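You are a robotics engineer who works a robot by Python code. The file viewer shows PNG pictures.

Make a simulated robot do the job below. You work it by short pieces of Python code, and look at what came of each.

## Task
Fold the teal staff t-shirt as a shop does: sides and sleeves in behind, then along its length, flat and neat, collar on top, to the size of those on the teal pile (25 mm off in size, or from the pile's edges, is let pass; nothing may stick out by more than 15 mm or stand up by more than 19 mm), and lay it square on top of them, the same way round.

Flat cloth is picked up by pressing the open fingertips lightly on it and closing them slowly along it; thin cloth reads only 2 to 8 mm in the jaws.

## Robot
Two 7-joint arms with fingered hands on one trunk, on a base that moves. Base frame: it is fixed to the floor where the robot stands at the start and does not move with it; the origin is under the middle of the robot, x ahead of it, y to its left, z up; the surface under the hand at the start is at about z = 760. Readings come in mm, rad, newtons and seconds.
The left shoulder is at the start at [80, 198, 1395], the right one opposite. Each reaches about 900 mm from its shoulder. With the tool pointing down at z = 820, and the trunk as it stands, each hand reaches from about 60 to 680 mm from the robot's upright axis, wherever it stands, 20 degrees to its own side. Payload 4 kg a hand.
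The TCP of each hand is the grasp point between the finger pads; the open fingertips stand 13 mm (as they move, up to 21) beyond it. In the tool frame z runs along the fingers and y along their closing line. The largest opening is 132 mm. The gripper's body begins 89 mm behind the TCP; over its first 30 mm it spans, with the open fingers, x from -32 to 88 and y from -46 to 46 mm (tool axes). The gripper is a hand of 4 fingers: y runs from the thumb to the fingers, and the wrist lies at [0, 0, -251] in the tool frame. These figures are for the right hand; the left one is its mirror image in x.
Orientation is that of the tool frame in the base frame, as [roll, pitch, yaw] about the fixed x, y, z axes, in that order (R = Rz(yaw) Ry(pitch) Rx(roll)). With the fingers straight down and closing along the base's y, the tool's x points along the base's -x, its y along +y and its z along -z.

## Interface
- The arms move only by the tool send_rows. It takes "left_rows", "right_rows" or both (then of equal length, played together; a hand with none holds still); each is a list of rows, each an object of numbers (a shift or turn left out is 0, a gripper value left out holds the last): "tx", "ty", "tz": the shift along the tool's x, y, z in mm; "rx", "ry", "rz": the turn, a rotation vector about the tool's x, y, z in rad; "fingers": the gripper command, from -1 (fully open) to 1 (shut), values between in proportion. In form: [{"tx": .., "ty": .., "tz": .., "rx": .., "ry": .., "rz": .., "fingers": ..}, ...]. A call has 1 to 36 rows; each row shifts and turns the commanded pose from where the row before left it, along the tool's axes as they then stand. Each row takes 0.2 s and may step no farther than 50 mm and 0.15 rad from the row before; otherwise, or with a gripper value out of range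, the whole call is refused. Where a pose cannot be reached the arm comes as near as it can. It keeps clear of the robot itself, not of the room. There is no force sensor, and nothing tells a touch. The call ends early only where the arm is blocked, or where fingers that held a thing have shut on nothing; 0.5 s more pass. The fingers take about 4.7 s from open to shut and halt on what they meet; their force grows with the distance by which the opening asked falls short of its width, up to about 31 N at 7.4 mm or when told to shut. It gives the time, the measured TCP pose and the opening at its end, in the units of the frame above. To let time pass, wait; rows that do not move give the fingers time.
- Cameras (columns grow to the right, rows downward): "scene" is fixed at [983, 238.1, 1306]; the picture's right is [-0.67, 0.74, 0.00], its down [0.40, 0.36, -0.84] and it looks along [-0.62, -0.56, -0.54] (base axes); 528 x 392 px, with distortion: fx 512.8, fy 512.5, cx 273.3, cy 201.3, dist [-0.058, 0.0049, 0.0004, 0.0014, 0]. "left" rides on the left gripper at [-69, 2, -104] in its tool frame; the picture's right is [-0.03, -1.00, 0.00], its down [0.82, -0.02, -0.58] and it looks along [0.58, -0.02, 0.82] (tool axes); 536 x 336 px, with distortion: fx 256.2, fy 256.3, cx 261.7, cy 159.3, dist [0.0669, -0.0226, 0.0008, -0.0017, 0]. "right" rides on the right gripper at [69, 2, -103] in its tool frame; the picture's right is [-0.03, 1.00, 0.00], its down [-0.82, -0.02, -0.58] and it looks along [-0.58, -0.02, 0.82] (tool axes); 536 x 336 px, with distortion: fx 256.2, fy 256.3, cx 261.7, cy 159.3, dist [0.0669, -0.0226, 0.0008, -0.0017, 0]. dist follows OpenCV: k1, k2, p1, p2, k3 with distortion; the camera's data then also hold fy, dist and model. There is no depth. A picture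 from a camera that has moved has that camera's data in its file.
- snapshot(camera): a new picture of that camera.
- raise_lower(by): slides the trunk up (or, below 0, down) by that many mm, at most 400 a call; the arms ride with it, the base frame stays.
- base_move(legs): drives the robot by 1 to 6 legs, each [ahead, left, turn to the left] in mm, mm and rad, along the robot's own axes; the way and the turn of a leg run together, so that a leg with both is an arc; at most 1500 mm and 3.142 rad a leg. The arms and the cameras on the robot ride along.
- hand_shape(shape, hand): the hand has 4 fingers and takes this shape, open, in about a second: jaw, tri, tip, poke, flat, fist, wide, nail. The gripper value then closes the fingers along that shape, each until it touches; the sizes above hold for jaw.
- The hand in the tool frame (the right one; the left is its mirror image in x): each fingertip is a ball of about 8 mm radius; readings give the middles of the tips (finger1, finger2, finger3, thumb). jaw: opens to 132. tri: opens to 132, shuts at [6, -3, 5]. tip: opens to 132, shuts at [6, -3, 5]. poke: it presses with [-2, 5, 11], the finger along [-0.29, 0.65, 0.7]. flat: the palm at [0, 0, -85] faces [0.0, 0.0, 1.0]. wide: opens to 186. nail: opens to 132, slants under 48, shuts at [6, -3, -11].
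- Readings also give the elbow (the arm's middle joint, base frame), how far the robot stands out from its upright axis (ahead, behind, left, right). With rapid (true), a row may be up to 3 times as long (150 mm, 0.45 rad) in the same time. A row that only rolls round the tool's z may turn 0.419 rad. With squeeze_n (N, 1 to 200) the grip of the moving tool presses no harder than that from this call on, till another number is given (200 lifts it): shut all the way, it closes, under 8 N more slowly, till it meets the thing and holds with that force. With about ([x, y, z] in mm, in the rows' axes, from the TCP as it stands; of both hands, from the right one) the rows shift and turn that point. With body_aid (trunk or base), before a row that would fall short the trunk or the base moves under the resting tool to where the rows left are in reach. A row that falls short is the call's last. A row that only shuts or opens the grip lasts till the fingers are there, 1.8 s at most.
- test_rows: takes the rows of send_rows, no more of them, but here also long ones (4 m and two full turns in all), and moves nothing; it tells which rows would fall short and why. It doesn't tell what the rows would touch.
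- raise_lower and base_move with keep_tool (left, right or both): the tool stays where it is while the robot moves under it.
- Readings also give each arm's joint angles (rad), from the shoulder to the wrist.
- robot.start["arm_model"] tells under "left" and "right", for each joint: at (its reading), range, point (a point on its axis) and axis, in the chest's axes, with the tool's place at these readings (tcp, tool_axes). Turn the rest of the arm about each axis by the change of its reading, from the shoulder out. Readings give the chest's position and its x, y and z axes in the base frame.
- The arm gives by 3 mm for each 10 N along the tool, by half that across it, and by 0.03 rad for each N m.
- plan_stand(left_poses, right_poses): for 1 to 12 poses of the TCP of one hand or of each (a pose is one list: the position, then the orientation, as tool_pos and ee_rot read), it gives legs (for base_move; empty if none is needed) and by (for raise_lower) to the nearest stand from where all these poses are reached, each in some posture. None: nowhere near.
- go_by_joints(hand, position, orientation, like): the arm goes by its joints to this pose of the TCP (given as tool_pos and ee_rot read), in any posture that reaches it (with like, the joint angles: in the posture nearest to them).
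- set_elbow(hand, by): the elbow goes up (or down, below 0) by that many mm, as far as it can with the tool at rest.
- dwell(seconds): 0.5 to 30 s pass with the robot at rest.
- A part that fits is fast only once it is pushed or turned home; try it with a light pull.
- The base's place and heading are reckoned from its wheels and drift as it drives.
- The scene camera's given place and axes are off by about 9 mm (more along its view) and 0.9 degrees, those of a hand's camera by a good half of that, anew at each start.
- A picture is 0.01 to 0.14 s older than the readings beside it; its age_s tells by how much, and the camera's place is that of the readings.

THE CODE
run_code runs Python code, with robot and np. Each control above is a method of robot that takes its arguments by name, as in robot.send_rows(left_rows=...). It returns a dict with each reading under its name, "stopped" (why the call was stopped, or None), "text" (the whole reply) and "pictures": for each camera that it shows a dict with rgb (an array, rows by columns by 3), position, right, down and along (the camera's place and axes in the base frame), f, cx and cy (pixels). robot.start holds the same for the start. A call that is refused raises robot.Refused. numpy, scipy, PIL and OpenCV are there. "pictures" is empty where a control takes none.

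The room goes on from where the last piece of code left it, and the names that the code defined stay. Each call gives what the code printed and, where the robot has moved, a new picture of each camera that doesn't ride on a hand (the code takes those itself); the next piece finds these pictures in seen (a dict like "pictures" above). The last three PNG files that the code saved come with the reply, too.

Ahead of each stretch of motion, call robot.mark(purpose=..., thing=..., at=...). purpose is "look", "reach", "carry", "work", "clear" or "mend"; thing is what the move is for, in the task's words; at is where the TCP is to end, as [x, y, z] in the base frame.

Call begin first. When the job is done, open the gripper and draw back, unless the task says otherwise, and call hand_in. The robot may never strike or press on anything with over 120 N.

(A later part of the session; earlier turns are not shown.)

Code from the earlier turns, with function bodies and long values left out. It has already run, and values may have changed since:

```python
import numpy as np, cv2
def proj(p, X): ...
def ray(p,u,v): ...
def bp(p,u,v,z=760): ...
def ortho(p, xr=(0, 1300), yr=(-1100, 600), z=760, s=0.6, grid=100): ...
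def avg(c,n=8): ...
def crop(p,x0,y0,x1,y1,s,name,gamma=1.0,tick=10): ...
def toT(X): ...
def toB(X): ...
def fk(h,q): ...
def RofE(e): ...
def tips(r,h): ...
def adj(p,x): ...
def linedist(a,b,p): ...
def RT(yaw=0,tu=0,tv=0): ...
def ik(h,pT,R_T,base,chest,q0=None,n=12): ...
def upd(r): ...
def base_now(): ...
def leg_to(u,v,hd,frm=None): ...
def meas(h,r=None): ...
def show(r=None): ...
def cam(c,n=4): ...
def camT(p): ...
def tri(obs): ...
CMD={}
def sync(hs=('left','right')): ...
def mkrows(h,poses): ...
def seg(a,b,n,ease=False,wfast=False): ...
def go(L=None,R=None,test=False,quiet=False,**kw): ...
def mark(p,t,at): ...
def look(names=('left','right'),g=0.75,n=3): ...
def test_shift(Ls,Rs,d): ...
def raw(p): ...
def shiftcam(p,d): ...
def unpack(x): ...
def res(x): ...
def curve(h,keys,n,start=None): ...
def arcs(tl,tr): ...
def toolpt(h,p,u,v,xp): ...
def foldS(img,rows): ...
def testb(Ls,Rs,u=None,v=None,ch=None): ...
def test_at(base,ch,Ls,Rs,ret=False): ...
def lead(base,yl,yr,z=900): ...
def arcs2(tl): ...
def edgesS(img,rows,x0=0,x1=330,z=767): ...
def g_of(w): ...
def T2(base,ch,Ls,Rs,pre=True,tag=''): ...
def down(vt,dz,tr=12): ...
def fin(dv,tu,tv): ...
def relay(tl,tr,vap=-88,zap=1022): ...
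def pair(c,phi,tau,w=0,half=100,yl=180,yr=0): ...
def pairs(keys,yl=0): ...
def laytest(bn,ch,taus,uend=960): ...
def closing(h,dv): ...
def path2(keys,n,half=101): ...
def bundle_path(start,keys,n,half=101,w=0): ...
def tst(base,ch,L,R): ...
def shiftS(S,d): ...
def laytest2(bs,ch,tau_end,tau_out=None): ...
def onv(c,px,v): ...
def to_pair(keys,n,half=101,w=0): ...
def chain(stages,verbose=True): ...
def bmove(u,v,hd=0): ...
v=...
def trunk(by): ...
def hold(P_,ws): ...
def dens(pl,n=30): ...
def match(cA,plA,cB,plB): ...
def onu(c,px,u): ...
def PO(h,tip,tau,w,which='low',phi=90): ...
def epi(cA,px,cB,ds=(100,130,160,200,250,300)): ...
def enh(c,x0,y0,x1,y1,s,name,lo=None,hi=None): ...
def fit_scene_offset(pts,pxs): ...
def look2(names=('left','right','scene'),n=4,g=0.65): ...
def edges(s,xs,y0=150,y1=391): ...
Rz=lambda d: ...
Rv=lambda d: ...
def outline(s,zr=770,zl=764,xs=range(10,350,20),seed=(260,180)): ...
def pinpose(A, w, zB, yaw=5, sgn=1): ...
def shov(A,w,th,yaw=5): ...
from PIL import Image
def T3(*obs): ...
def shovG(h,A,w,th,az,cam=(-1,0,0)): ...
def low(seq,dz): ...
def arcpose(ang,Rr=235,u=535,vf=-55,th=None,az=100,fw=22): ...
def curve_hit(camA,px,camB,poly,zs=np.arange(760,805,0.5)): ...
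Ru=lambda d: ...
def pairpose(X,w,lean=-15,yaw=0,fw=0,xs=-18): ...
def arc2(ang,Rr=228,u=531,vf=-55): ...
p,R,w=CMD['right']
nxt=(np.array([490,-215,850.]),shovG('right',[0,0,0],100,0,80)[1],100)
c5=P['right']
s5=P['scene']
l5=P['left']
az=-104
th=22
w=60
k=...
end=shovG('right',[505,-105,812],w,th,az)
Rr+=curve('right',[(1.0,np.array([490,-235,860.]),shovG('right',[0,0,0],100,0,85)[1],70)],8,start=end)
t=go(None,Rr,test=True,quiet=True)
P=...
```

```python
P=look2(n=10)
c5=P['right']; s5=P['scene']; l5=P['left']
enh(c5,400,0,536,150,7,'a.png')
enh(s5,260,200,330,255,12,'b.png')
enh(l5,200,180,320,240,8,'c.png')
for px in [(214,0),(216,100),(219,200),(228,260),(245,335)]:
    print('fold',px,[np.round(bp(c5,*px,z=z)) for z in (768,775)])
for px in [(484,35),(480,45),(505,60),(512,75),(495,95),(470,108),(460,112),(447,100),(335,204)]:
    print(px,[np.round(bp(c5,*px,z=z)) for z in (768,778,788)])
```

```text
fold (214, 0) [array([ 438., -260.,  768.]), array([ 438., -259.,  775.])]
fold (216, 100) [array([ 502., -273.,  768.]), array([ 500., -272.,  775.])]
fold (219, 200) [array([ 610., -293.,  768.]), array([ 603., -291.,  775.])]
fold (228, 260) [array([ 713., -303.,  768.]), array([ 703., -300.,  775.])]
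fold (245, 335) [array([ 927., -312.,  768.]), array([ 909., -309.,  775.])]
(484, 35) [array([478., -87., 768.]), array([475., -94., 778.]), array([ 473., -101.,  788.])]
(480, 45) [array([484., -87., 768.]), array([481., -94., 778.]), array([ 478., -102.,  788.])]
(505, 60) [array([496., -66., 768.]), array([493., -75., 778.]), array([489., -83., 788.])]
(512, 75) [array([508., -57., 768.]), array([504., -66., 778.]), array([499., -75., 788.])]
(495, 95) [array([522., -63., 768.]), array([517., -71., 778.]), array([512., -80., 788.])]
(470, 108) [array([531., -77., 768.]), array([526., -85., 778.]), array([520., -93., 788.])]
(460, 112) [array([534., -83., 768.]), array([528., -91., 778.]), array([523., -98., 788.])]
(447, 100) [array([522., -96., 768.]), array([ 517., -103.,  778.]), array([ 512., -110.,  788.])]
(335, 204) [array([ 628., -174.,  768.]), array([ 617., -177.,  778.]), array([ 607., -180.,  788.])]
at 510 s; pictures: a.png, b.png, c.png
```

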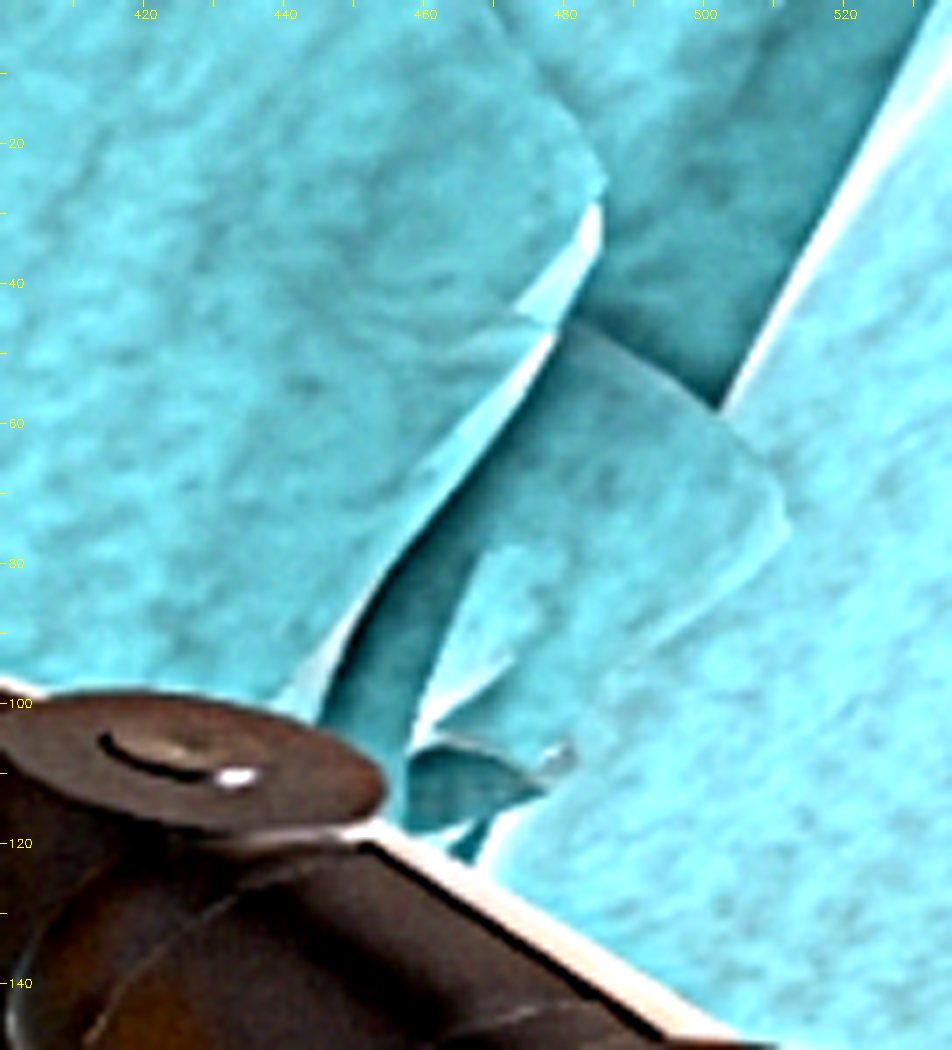

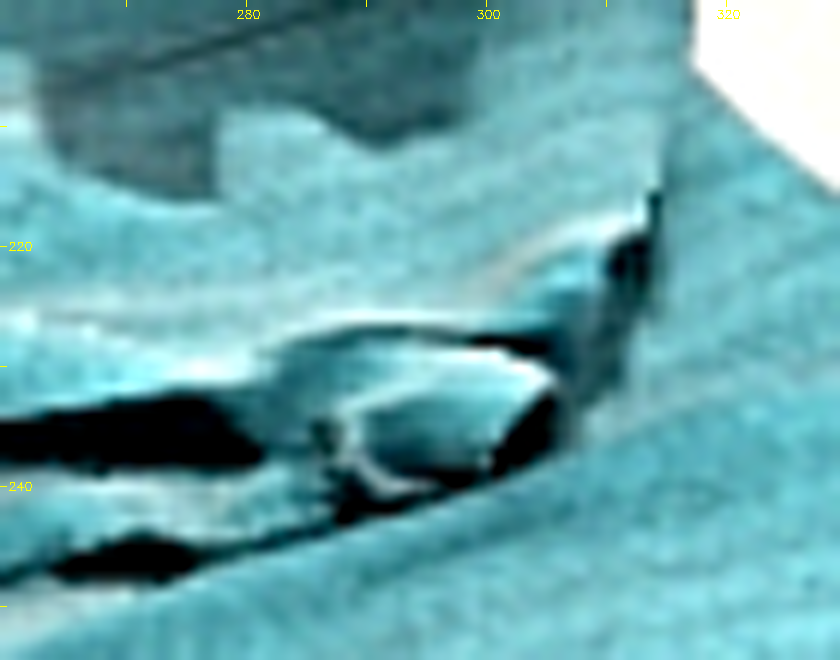

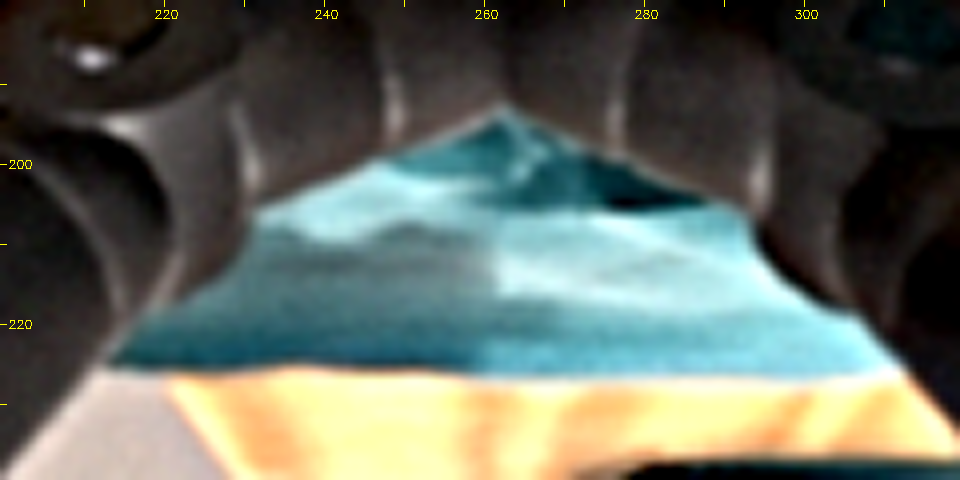

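```python
sync()
mark('reach','teal staff t-shirt: right sleeve',[500,-66,785])
a=pairpose([501,-84,818],60,lean=15,xs=18); b=pairpose([501,-84,776],60,lean=15,xs=18)
Rr=seg(CMD['right'],a,13)+seg(a,b,6,ease=True)
t=go(None,Rr,test=True,quiet=True)
if 'every row' in t['text']:
    r=go(None,Rr)
    P=look2(n=6)
```

```text
every row is in reach
right fingertips at the last pose, as now bent (base frame): [[413.0, -216.0, 776.0], [423.0, -182.0, 785.0], [505.0, -208.0, 785.0], [494.0, -241.0, 776.0]]
t 513.9 stopped None base [  75.5 -187.1   -0.1] chest 1309.8
  left [530.3 132.9 830.3] z [ -3. -47. -88.] y [-100.    7.   -1.] w 10.9 tips [[-17.4, 6.2, 2.4], [18.3, 3.5, 1.2], [17.9, -4.8, 1.3], [-18.5, -9.2, 3.0]] q [0.567, -0.04, 0.901, 0.81, 2.564, 2.517, -1.538]
  right [500.7 -67.  784.7] z [ -0.  26. -97.] y [-100.    0.    1.] w 59.8 tips [[18.4, 37.9, 5.3], [-17.8, 38.5, 4.5], [-18.3, -37.7, 4.9], [17.4, -37.3, 4.5]] q [-0.635, 0.096, 0.361, 1.299, 2.721, 1.948, 0.028]
   err left [ 0.3  0.4 -0.4] [ 0.   0.1 -0.1]
   err right [-0.3  0.9 -0.8] [ 0.1  0.3 -0.2]
at 514 s; pictures: scene, left.png, right.png, scene.png
```

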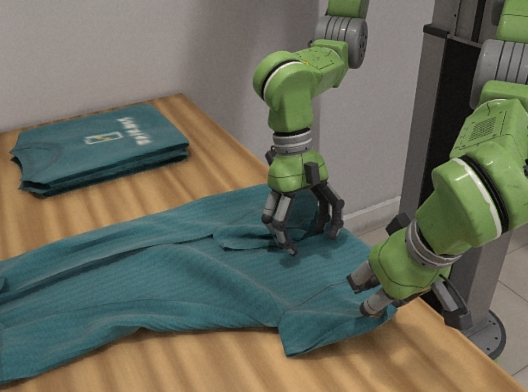

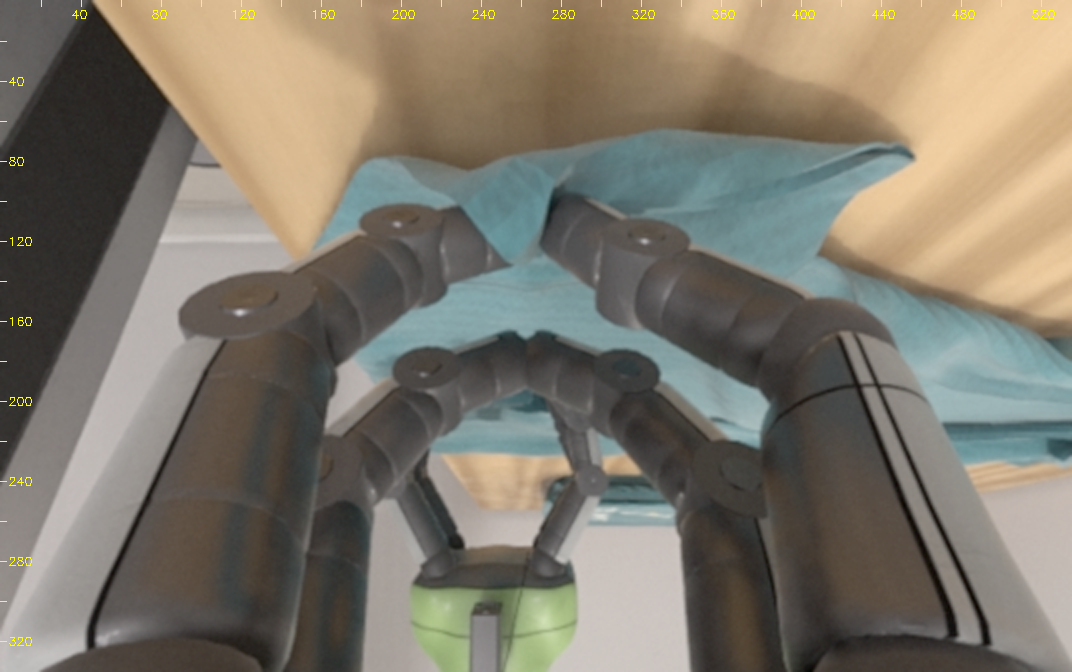

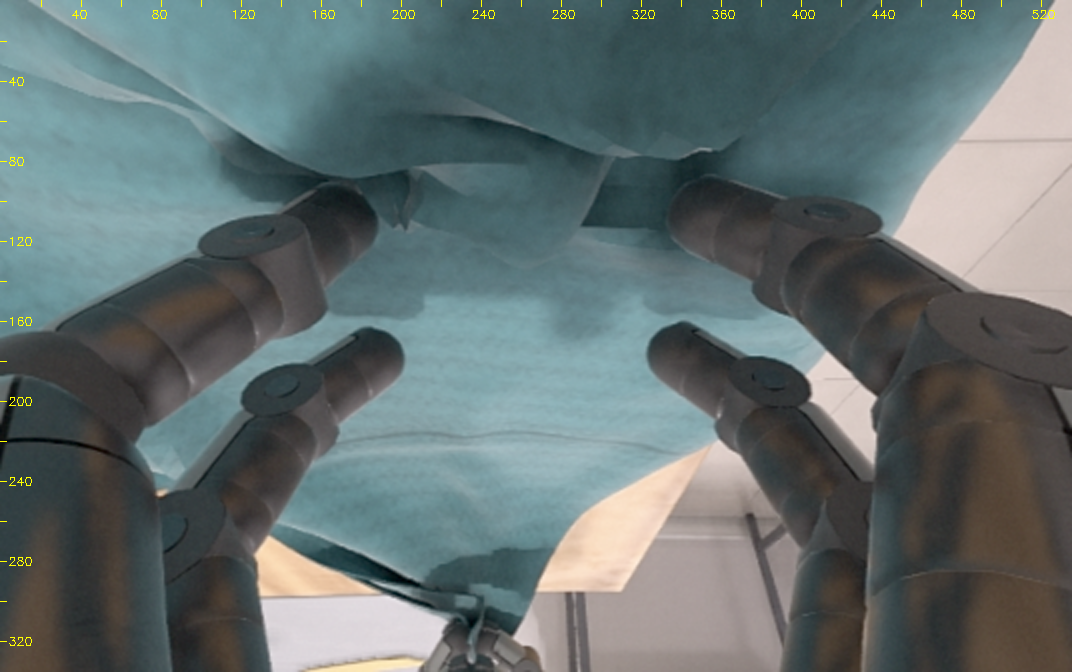

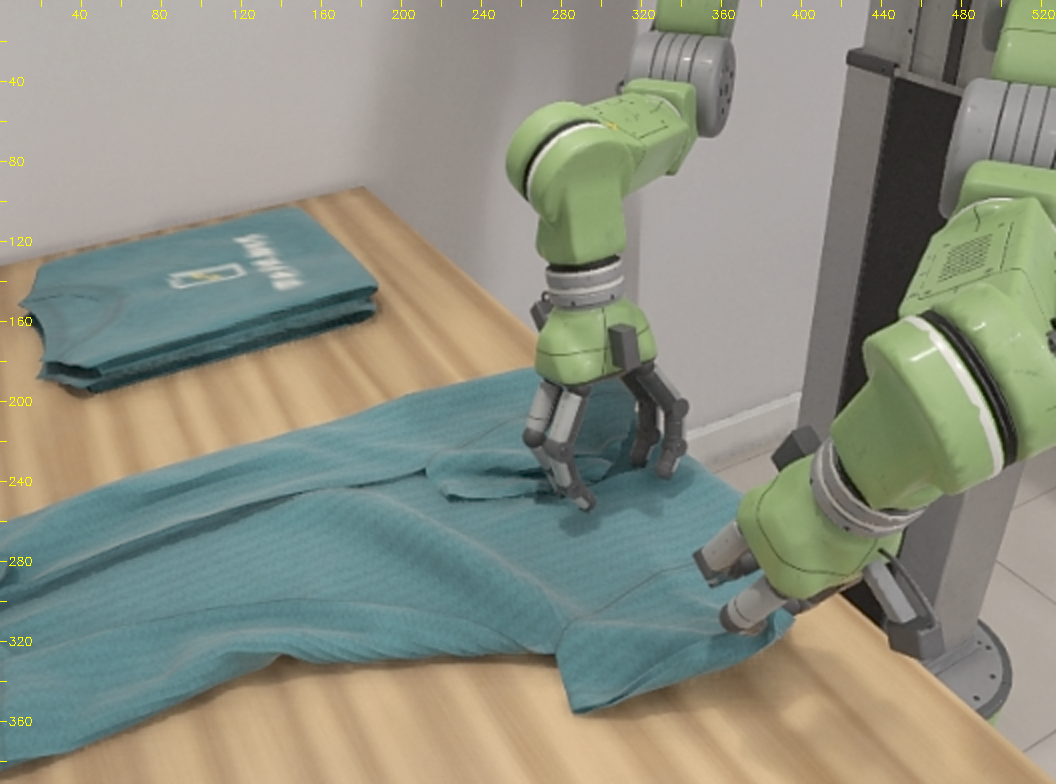

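```python
Rr=seg(CMD['right'],pairpose([505,-86,775.3],0,lean=15,xs=18),13); Rr+=[Rr[-1]]*2
r=go(None,Rr)
P=look2(('right',))
```

```text
t 519.5 stopped None base [  75.5 -187.1   -0.1] chest 1309.8
  left [530.3 132.9 830.3] z [ -3. -47. -88.] y [-100.    7.   -1.] w 10.9 tips [[-17.4, 6.2, 2.4], [18.3, 3.5, 1.2], [17.9, -4.8, 1.3], [-18.5, -9.2, 3.0]] q [0.567, -0.04, 0.899, 0.81, 2.564, 2.517, -1.538]
  right [505.  -69.8 784.1] z [ -0.  26. -97.] y [-100.    0.    1.] w 10.5 tips [[17.9, 6.1, 2.5], [-17.8, 4.7, 1.4], [-17.9, -3.8, 0.8], [18.4, -7.9, 1.8]] q [-0.623, 0.101, 0.358, 1.292, 2.724, 1.944, 0.017]
   err left [ 0.3  0.4 -0.4] [ 0.   0.1 -0.1]
   err right [-0.   0.1 -0.7] [ 0.2  0.3 -0.2]
at 520 s; pictures: scene, right.png
```

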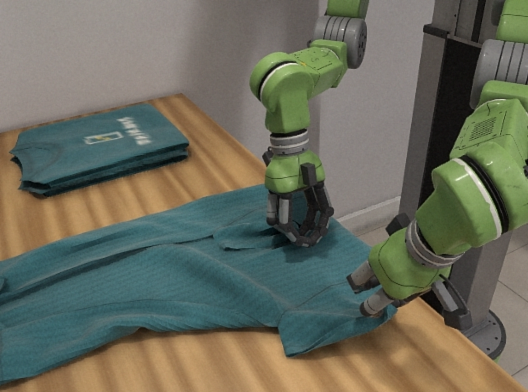

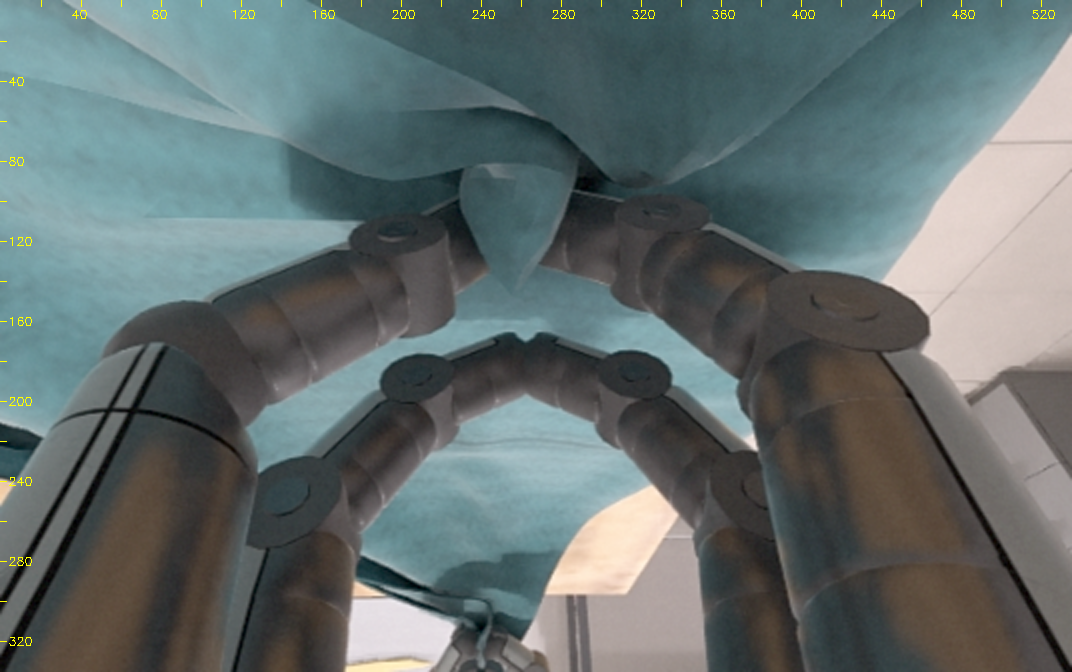

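```python
mark('work','teal staff t-shirt: right sleeve and side',[515,-420,965])
def arcR(ang,Rr=232,u=515,vf=-280):
    a=np.radians(ang)
    return pairpose([u,vf+Rr*np.cos(a),766+Rr*np.sin(a)],0,lean=np.interp(ang,[0,90,130],[15,20,33]),yaw=0,fw=np.interp(ang,[0,20,60,110,150],[0,4,16,16,10]),xs=18)
k1=pairpose([508,-72,800],0,lean=15,xs=18)
Rr=seg(CMD['right'],k1,3)
Rr+=[arcR(a,Rr=np.interp(a,[14,45],[218,230])) for a in np.linspace(15,125,21)]
t=go(None,Rr,test=True,quiet=True)
if 'every row' in t['text']:
    r=go(None,Rr[:8])
    P=look2(('right','scene'))
```

```text
every row is in reach
right fingertips at the last pose, as now bent (base frame): [[362.0, -546.0, 954.0], [368.0, -516.0, 974.0], [376.0, -519.0, 976.0], [375.0, -550.0, 958.0]]
t 521.6 stopped None base [  75.5 -187.1   -0.1] chest 1309.7
  left [530.1 132.7 830.5] z [ -3. -47. -88.] y [-100.    7.   -1.] w 10.9 tips [[-17.4, 6.2, 2.4], [18.3, 3.5, 1.2], [17.9, -4.8, 1.3], [-18.5, -9.2, 3.0]] q [0.567, -0.04, 0.899, 0.81, 2.564, 2.517, -1.538]
  right [513.5 -83.3 912.1] z [ 15.  30. -94.] y [-99.   0. -16.] w 10.5 tips [[17.9, 6.1, 2.5], [-17.8, 4.7, 1.4], [-17.9, -3.8, 0.8], [18.4, -7.9, 1.8]] q [-0.623, -0.049, 0.63, 1.539, 2.471, 2.281, -0.164]
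   err left [ 0.1  0.3 -0.2] [ 0.   0.1 -0.1]
   err right [ 0.1 -0.2 -0.4] [ 0.2  0.1 -0.2]
at 522 s; pictures: scene, right.png, scene.png
```

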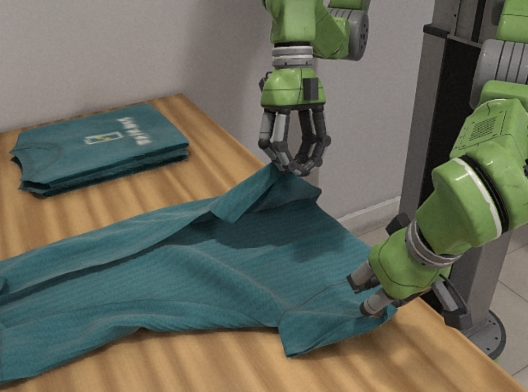

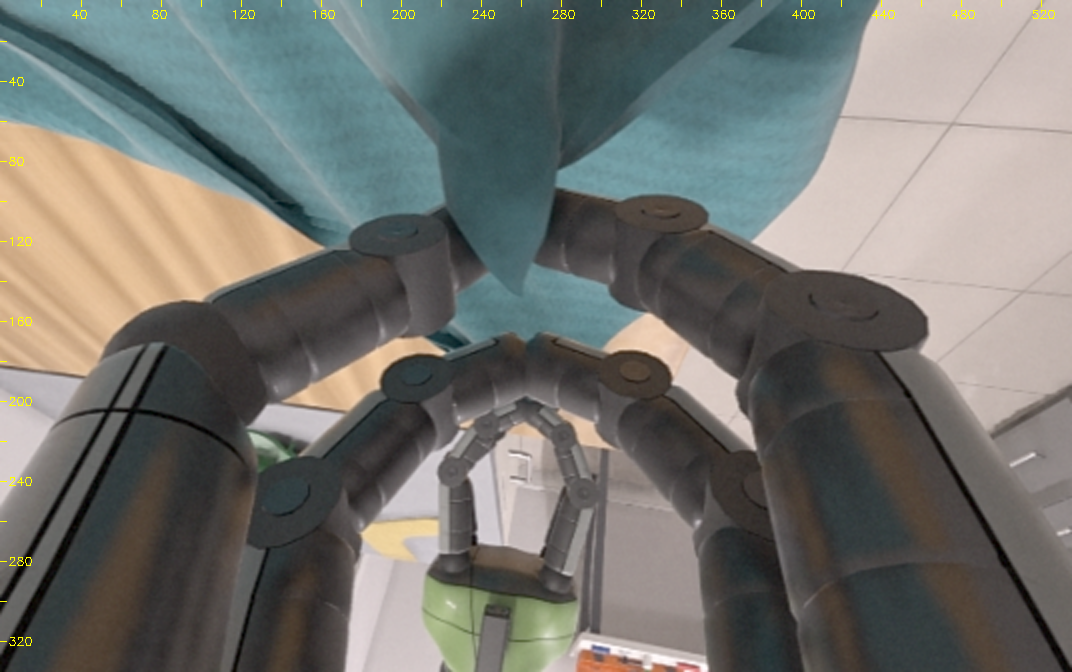

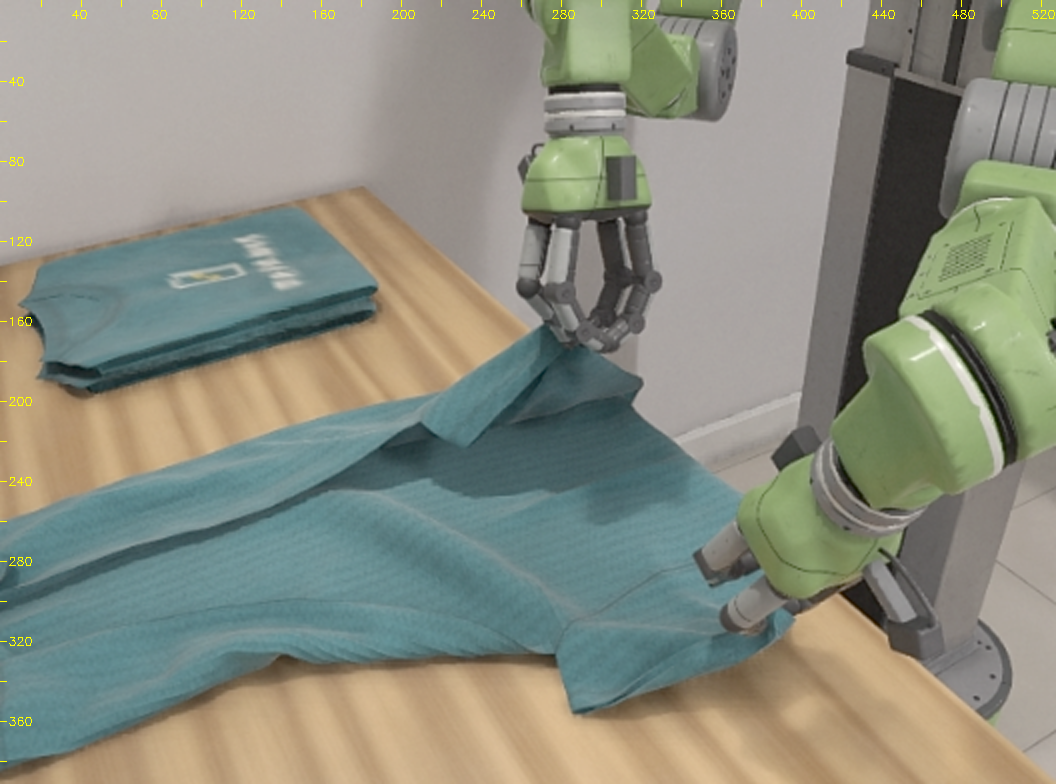

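```python
Rr=[arcR(a,Rr=np.interp(a,[37,70,130],[227,222,226])) for a in np.linspace(43,128,16)]
r=go(None,Rr)
P=look2(n=6)
```

```text
t 526.0 stopped None base [  75.5 -187.1   -0.1] chest 1309.8
  left [530.  132.4 830.6] z [ -3. -47. -88.] y [-100.    7.   -1.] w 10.9 tips [[-17.4, 6.2, 2.4], [18.3, 3.5, 1.2], [17.9, -4.8, 1.3], [-18.5, -9.2, 3.0]] q [0.567, -0.038, 0.899, 0.81, 2.564, 2.517, -1.538]
  right [ 511.1 -406.8  956.8] z [ 19.  53. -82.] y [-97.  -0. -23.] w 10.5 tips [[18.3, 4.6, 0.5], [-17.8, 4.7, 1.4], [-17.9, -3.8, 0.8], [18.4, -7.9, 1.8]] q [0.464, -0.464, 1.134, 1.4, 2.609, 2.775, -1.422]
   err left [ 0.  -0.1 -0.1] [0. 0. 0.]
   err right [-0.7 -0.3 -0.7] [-0.1 -0.   0. ]
at 527 s; pictures: scene, left.png, right.png, scene.png
```

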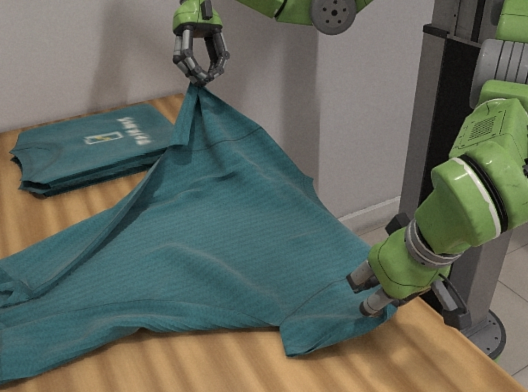

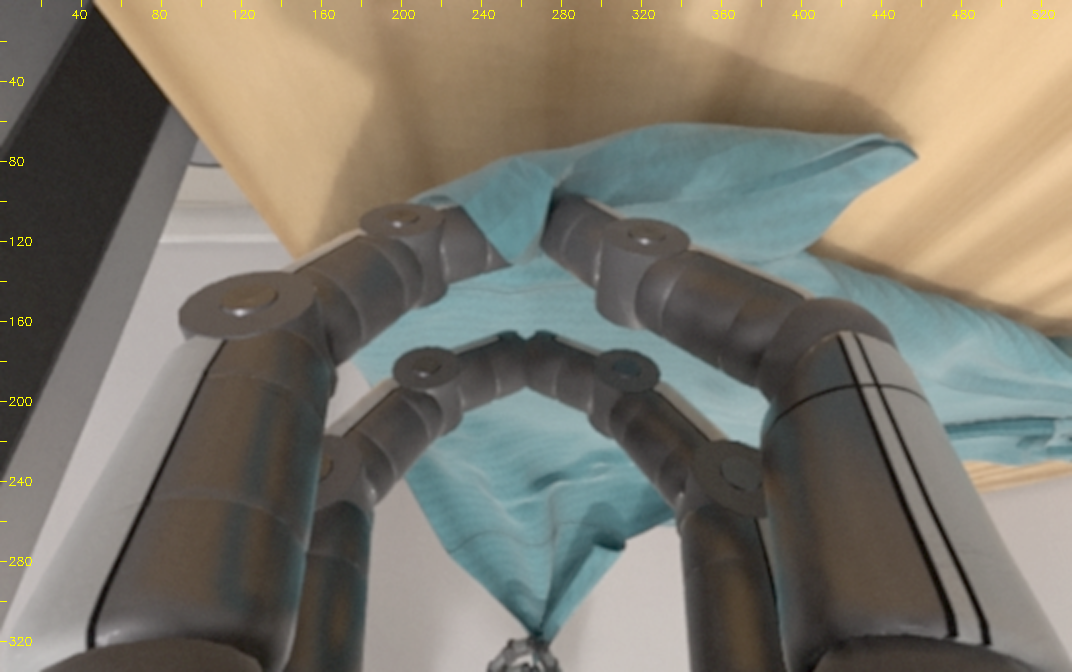

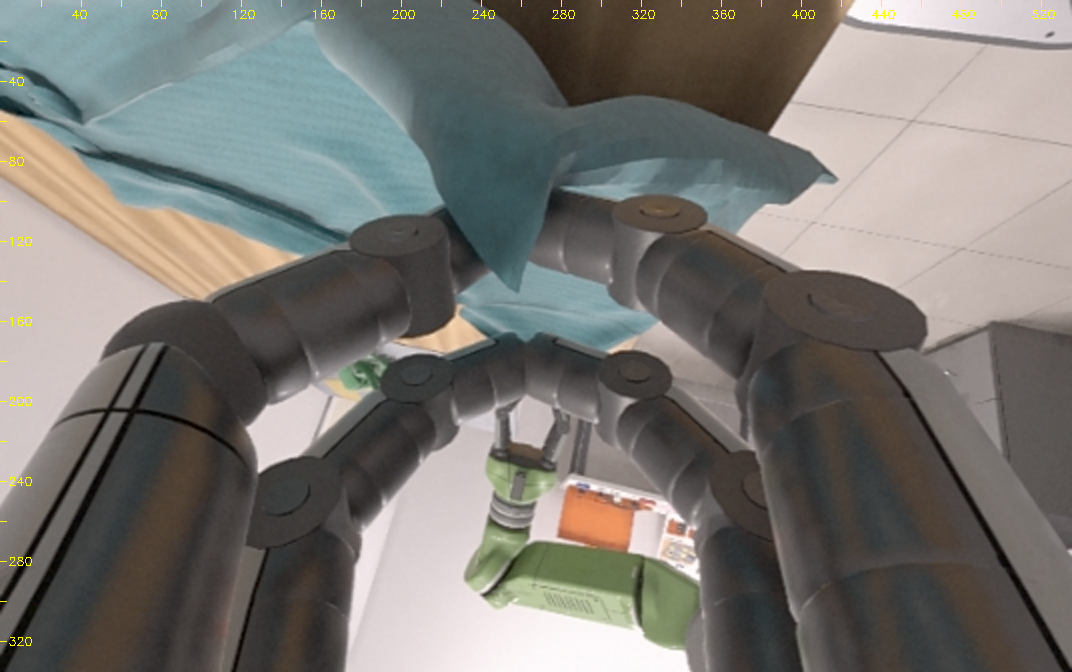

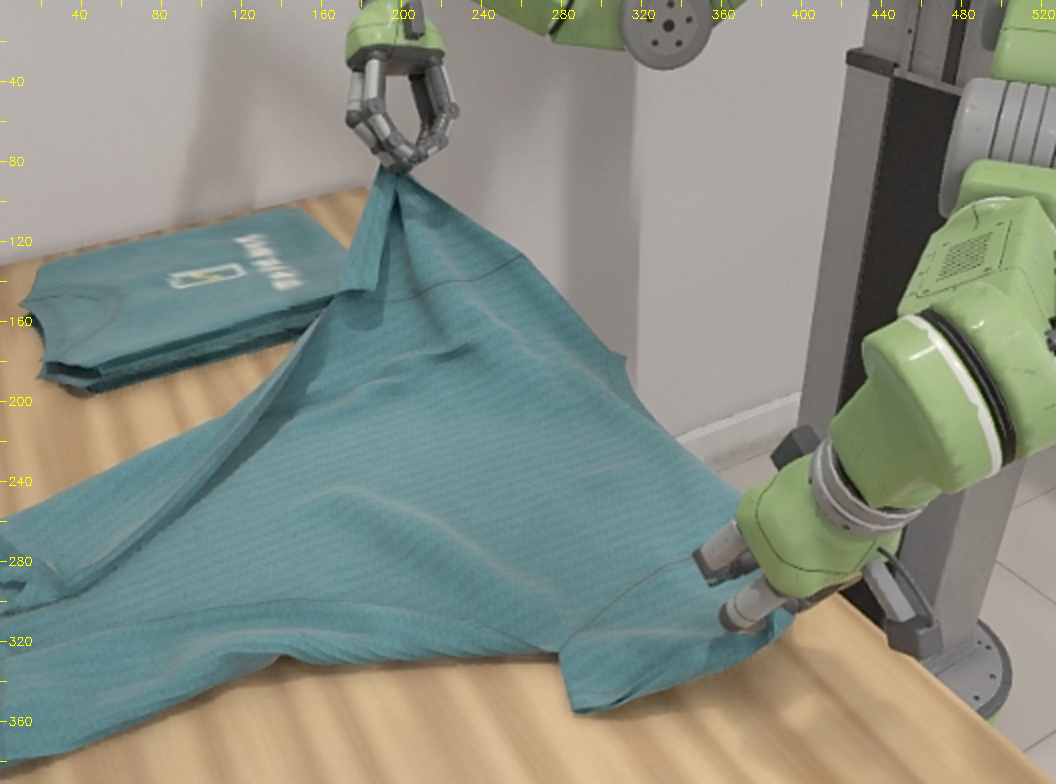

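```python
P=look2(n=8)
c5=P['right']; s5=P['scene']; l5=P['left']
enh(s5,130,70,380,330,4,'a.png')
enh(l5,190,190,350,336,6,'b.png')
enh(c5,280,30,440,180,6,'c.png')
print('left armpit',tri([(s5,(279,326)),(l5,(402,125))]))
print('left under',tri([(s5,(286,355)),(l5,(457,78))]))
print('right under',tri([(s5,(187,144)),(l5,(311,272))]))
print('right shoulder',tri([(s5,(260,126)),(l5,(223,275))]), tri([(s5,(260,126)),(c5,(416,88))]))
print('right neck',tri([(s5,(312,178)),(c5,(390,102))]))
```

```text
left armpit (array([630.9,  68.8, 777.8]), [2.5, 2.5])
left under (array([645.6, 112.2, 773.5]), [1.9, 1.9])
right under (array([ 597.8, -337. ,  860.4]), [9.0, 9.0])
right shoulder (array([ 423. , -359.3,  857.1]), [2.8, 2.8]) (array([ 422.7, -355.9,  860.2]), [5.3, 5.3])
right neck (array([ 383.9, -231. ,  782.9]), [3.5, 3.5])
at 527 s; pictures: a.png, b.png, c.png
```

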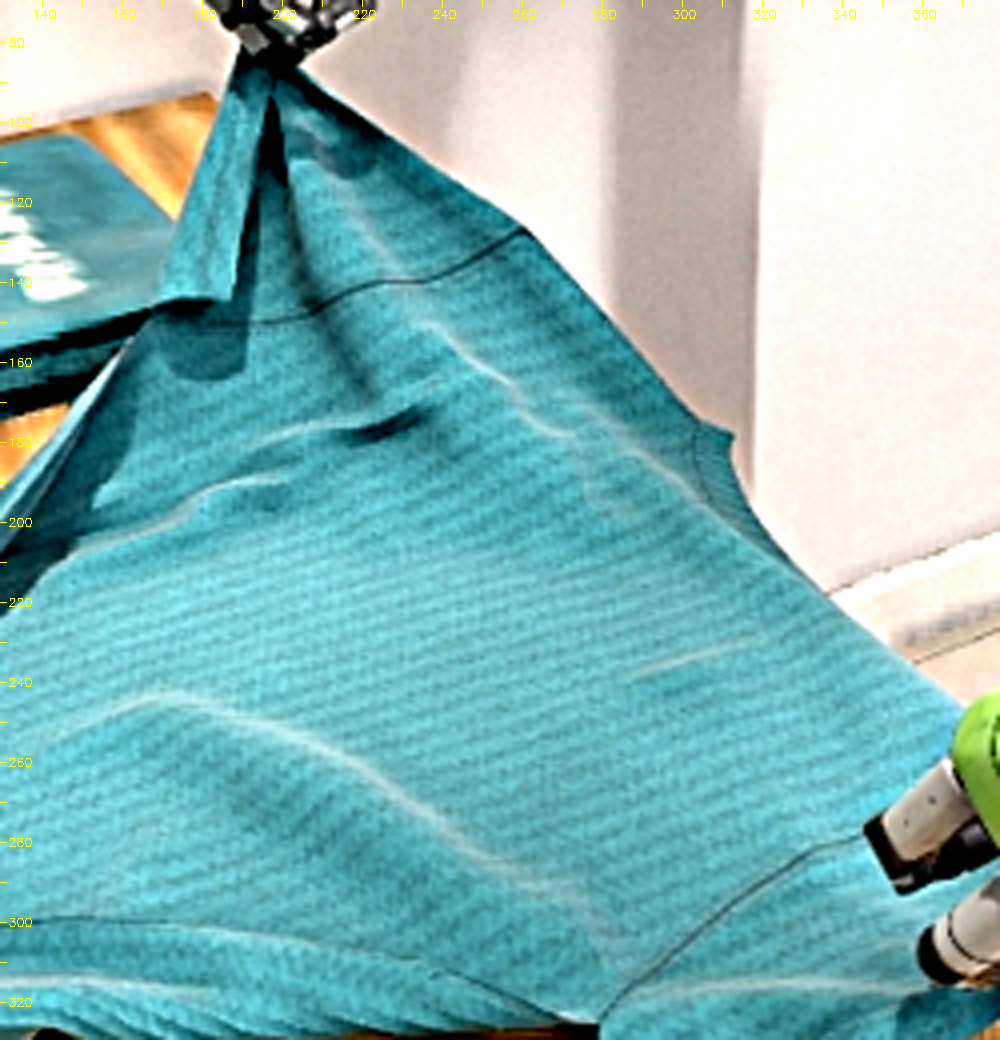

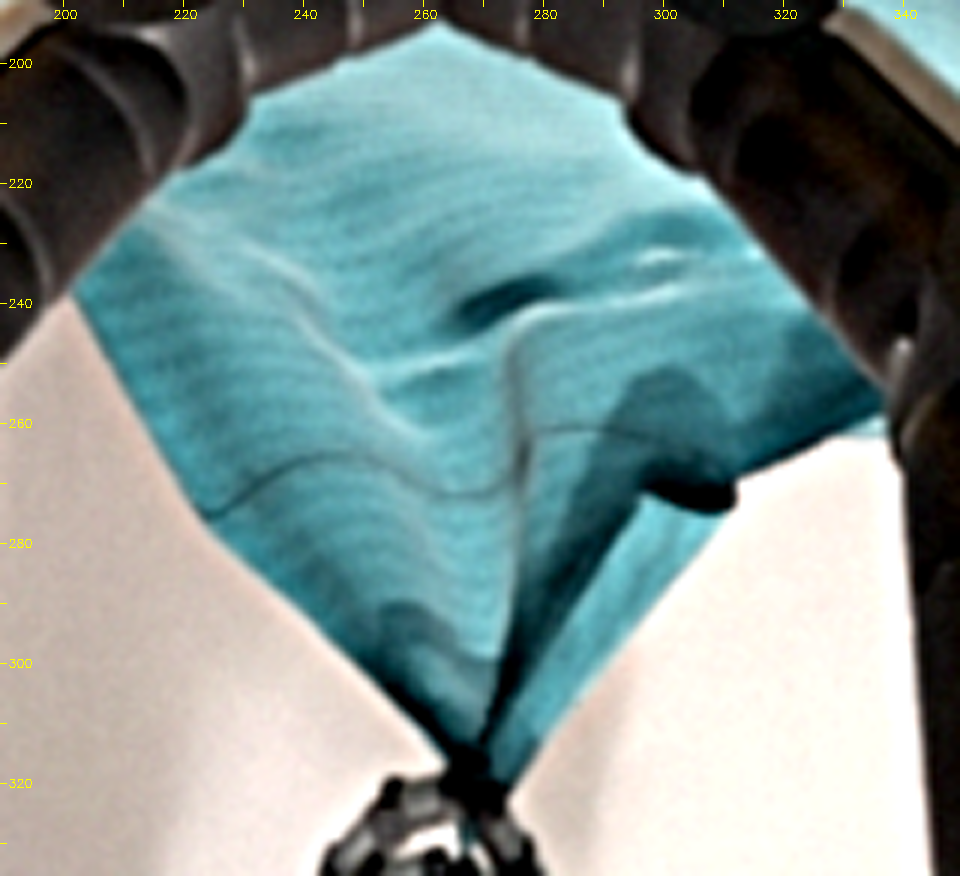

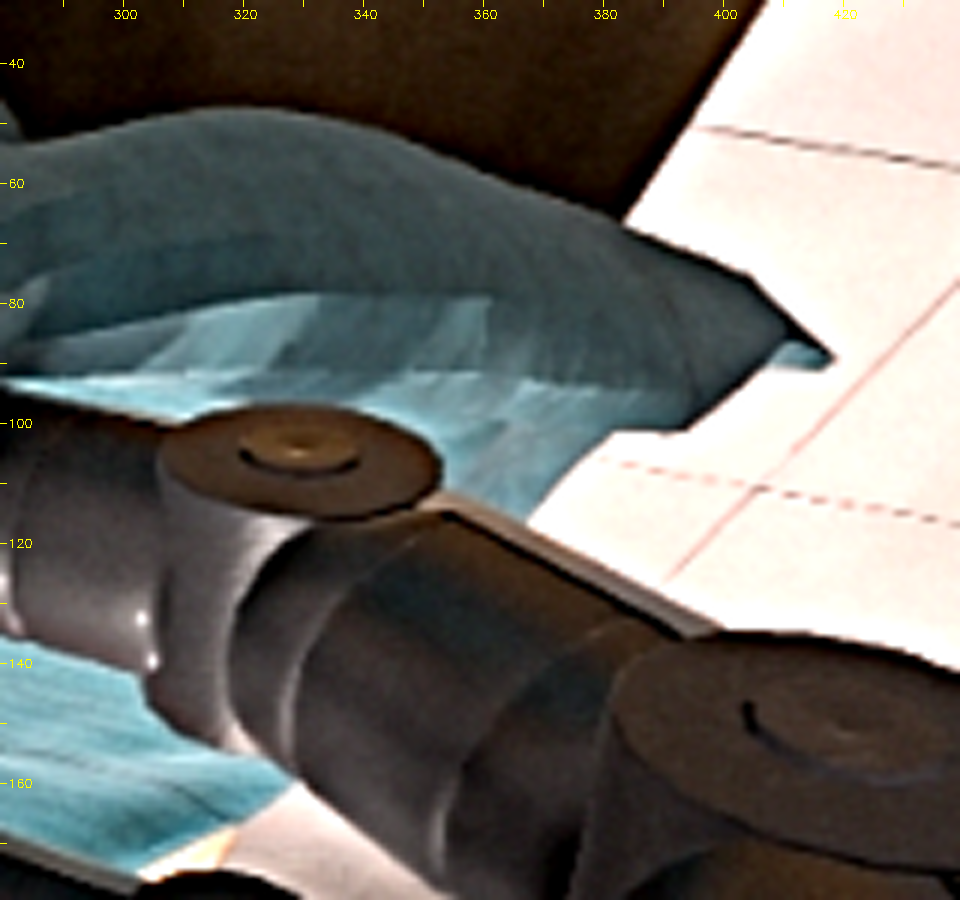

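```python
mark('work','teal staff t-shirt: chest',[490,-455,945])
Ll=seg(CMD['left'],pairpose([503,140,818],0,lean=-28,yaw=-4),10,ease=True)
Rr=seg(CMD['right'],pairpose([489,-468,932],0,lean=35,fw=12,xs=18),10,ease=True)
t=go(Ll,Rr,test=True,quiet=True)
if 'every row' in t['text']:
    r=go(Ll,Rr)
    P=look2(n=6)
```

```text
every row is in reach
left fingertips at the last pose, as now bent (base frame): [[517.0, -12.0, 820.0], [508.0, -42.0, 838.0], [516.0, -45.0, 838.0], [531.0, -17.0, 819.0]]
right fingertips at the last pose, as now bent (base frame): [[321.0, -593.0, 933.0], [326.0, -563.0, 953.0], [335.0, -566.0, 955.0], [334.0, -596.0, 935.0]]
t 529.1 stopped None base [  75.5 -187.1   -0.1] chest 1309.8
  left [502.7 125.8 830.7] z [ -3. -46. -89.] y [-100.    7.    0.] w 10.9 tips [[-17.4, 6.2, 2.4], [18.3, 3.5, 1.2], [17.9, -4.8, 1.3], [-18.5, -9.2, 3.0]] q [0.585, -0.171, 0.99, 0.864, 2.512, 2.569, -1.59]
  right [ 486.1 -456.4  945. ] z [ 17.  57. -80.] y [-98.   0. -20.] w 10.5 tips [[18.3, 4.6, 0.5], [-17.8, 4.7, 1.4], [-17.9, -3.8, 0.8], [18.4, -7.9, 1.8]] q [0.637, -0.534, 1.326, 1.14, 2.52, 2.882, -1.717]
   err left [ 0.7 -0.7 -0.2] [ 0.3  0.1 -0.1]
   err right [ 0.1 -0.3 -1.1] [ 0.   0.2 -0. ]
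at 530 s; pictures: scene, left.png, right.png, scene.png
```

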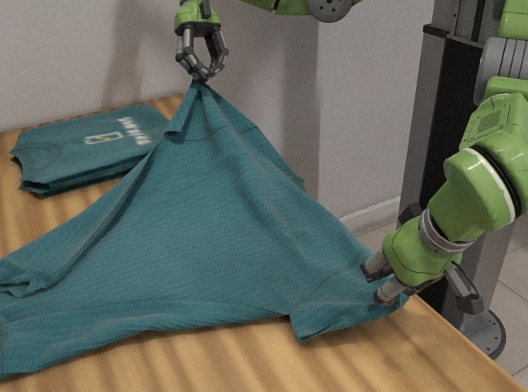

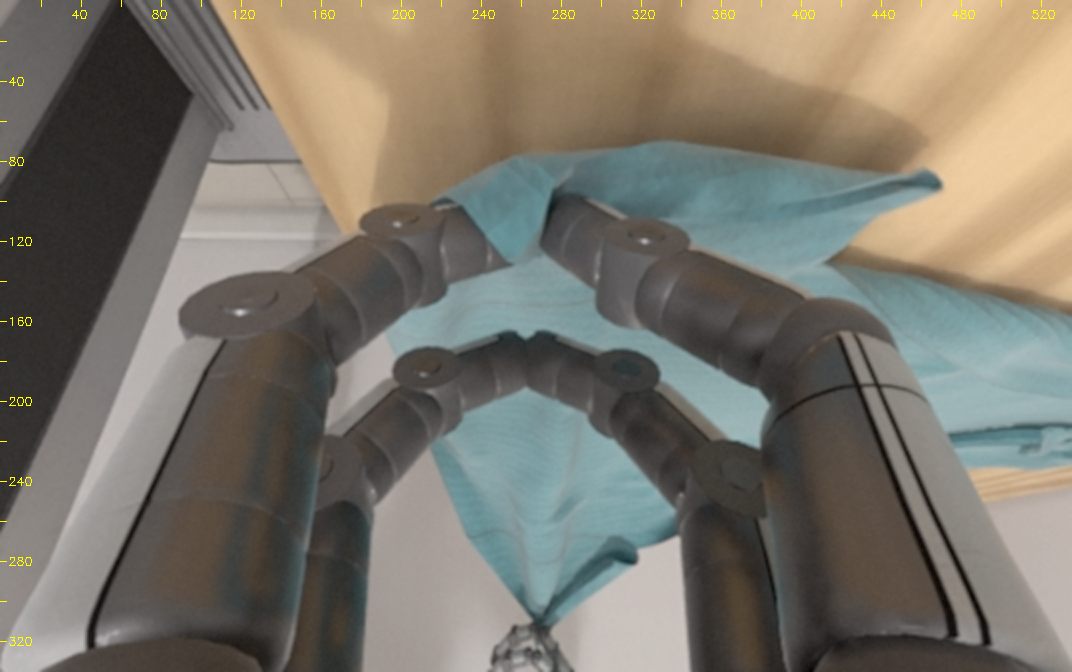

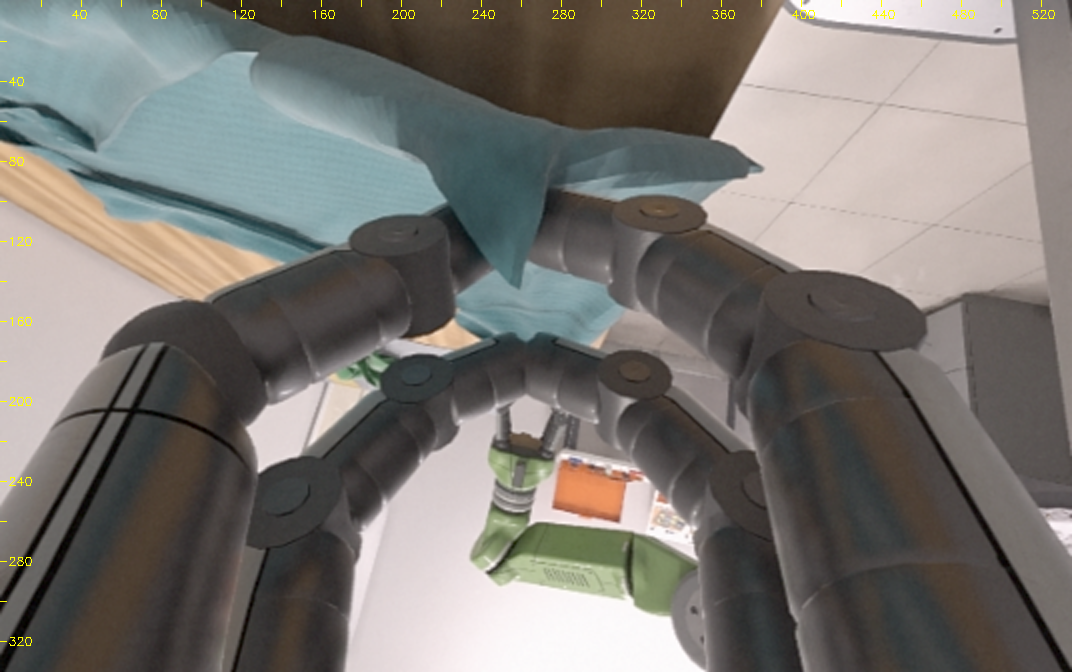

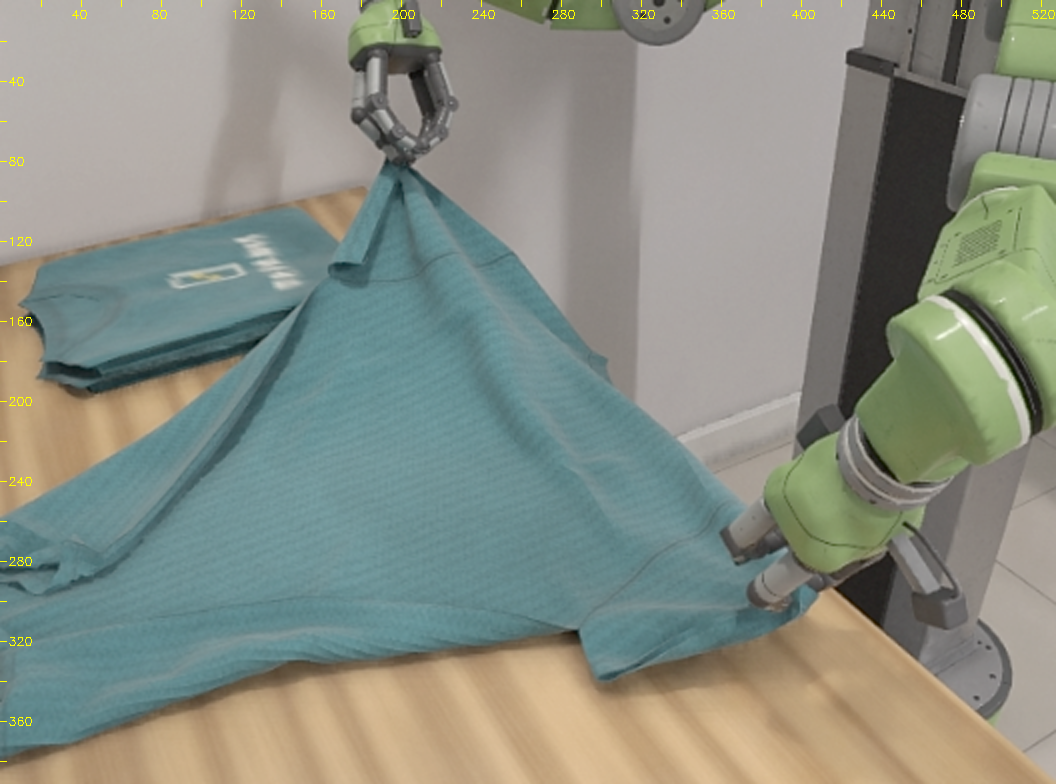

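```python
show()
```

```text
t 529.1 stopped None base [  75.5 -187.1   -0.1] chest 1309.8
  left [502.7 125.8 830.7] z [ -3. -46. -89.] y [-100.    7.    0.] w 10.9 tips [[-17.4, 6.2, 2.4], [18.3, 3.5, 1.2], [17.9, -4.8, 1.3], [-18.5, -9.2, 3.0]] q [0.585, -0.171, 0.99, 0.864, 2.512, 2.569, -1.59]
  right [ 486.1 -456.4  945. ] z [ 17.  57. -80.] y [-98.   0. -20.] w 10.5 tips [[18.3, 4.6, 0.5], [-17.8, 4.7, 1.4], [-17.9, -3.8, 0.8], [18.4, -7.9, 1.8]] q [0.637, -0.534, 1.326, 1.14, 2.52, 2.882, -1.717]
at 530 s; pictures: none, as the robot has not moved
```

```python
C=look2()
```

```text
at 530 s; pictures: left.png, right.png, scene.png
```

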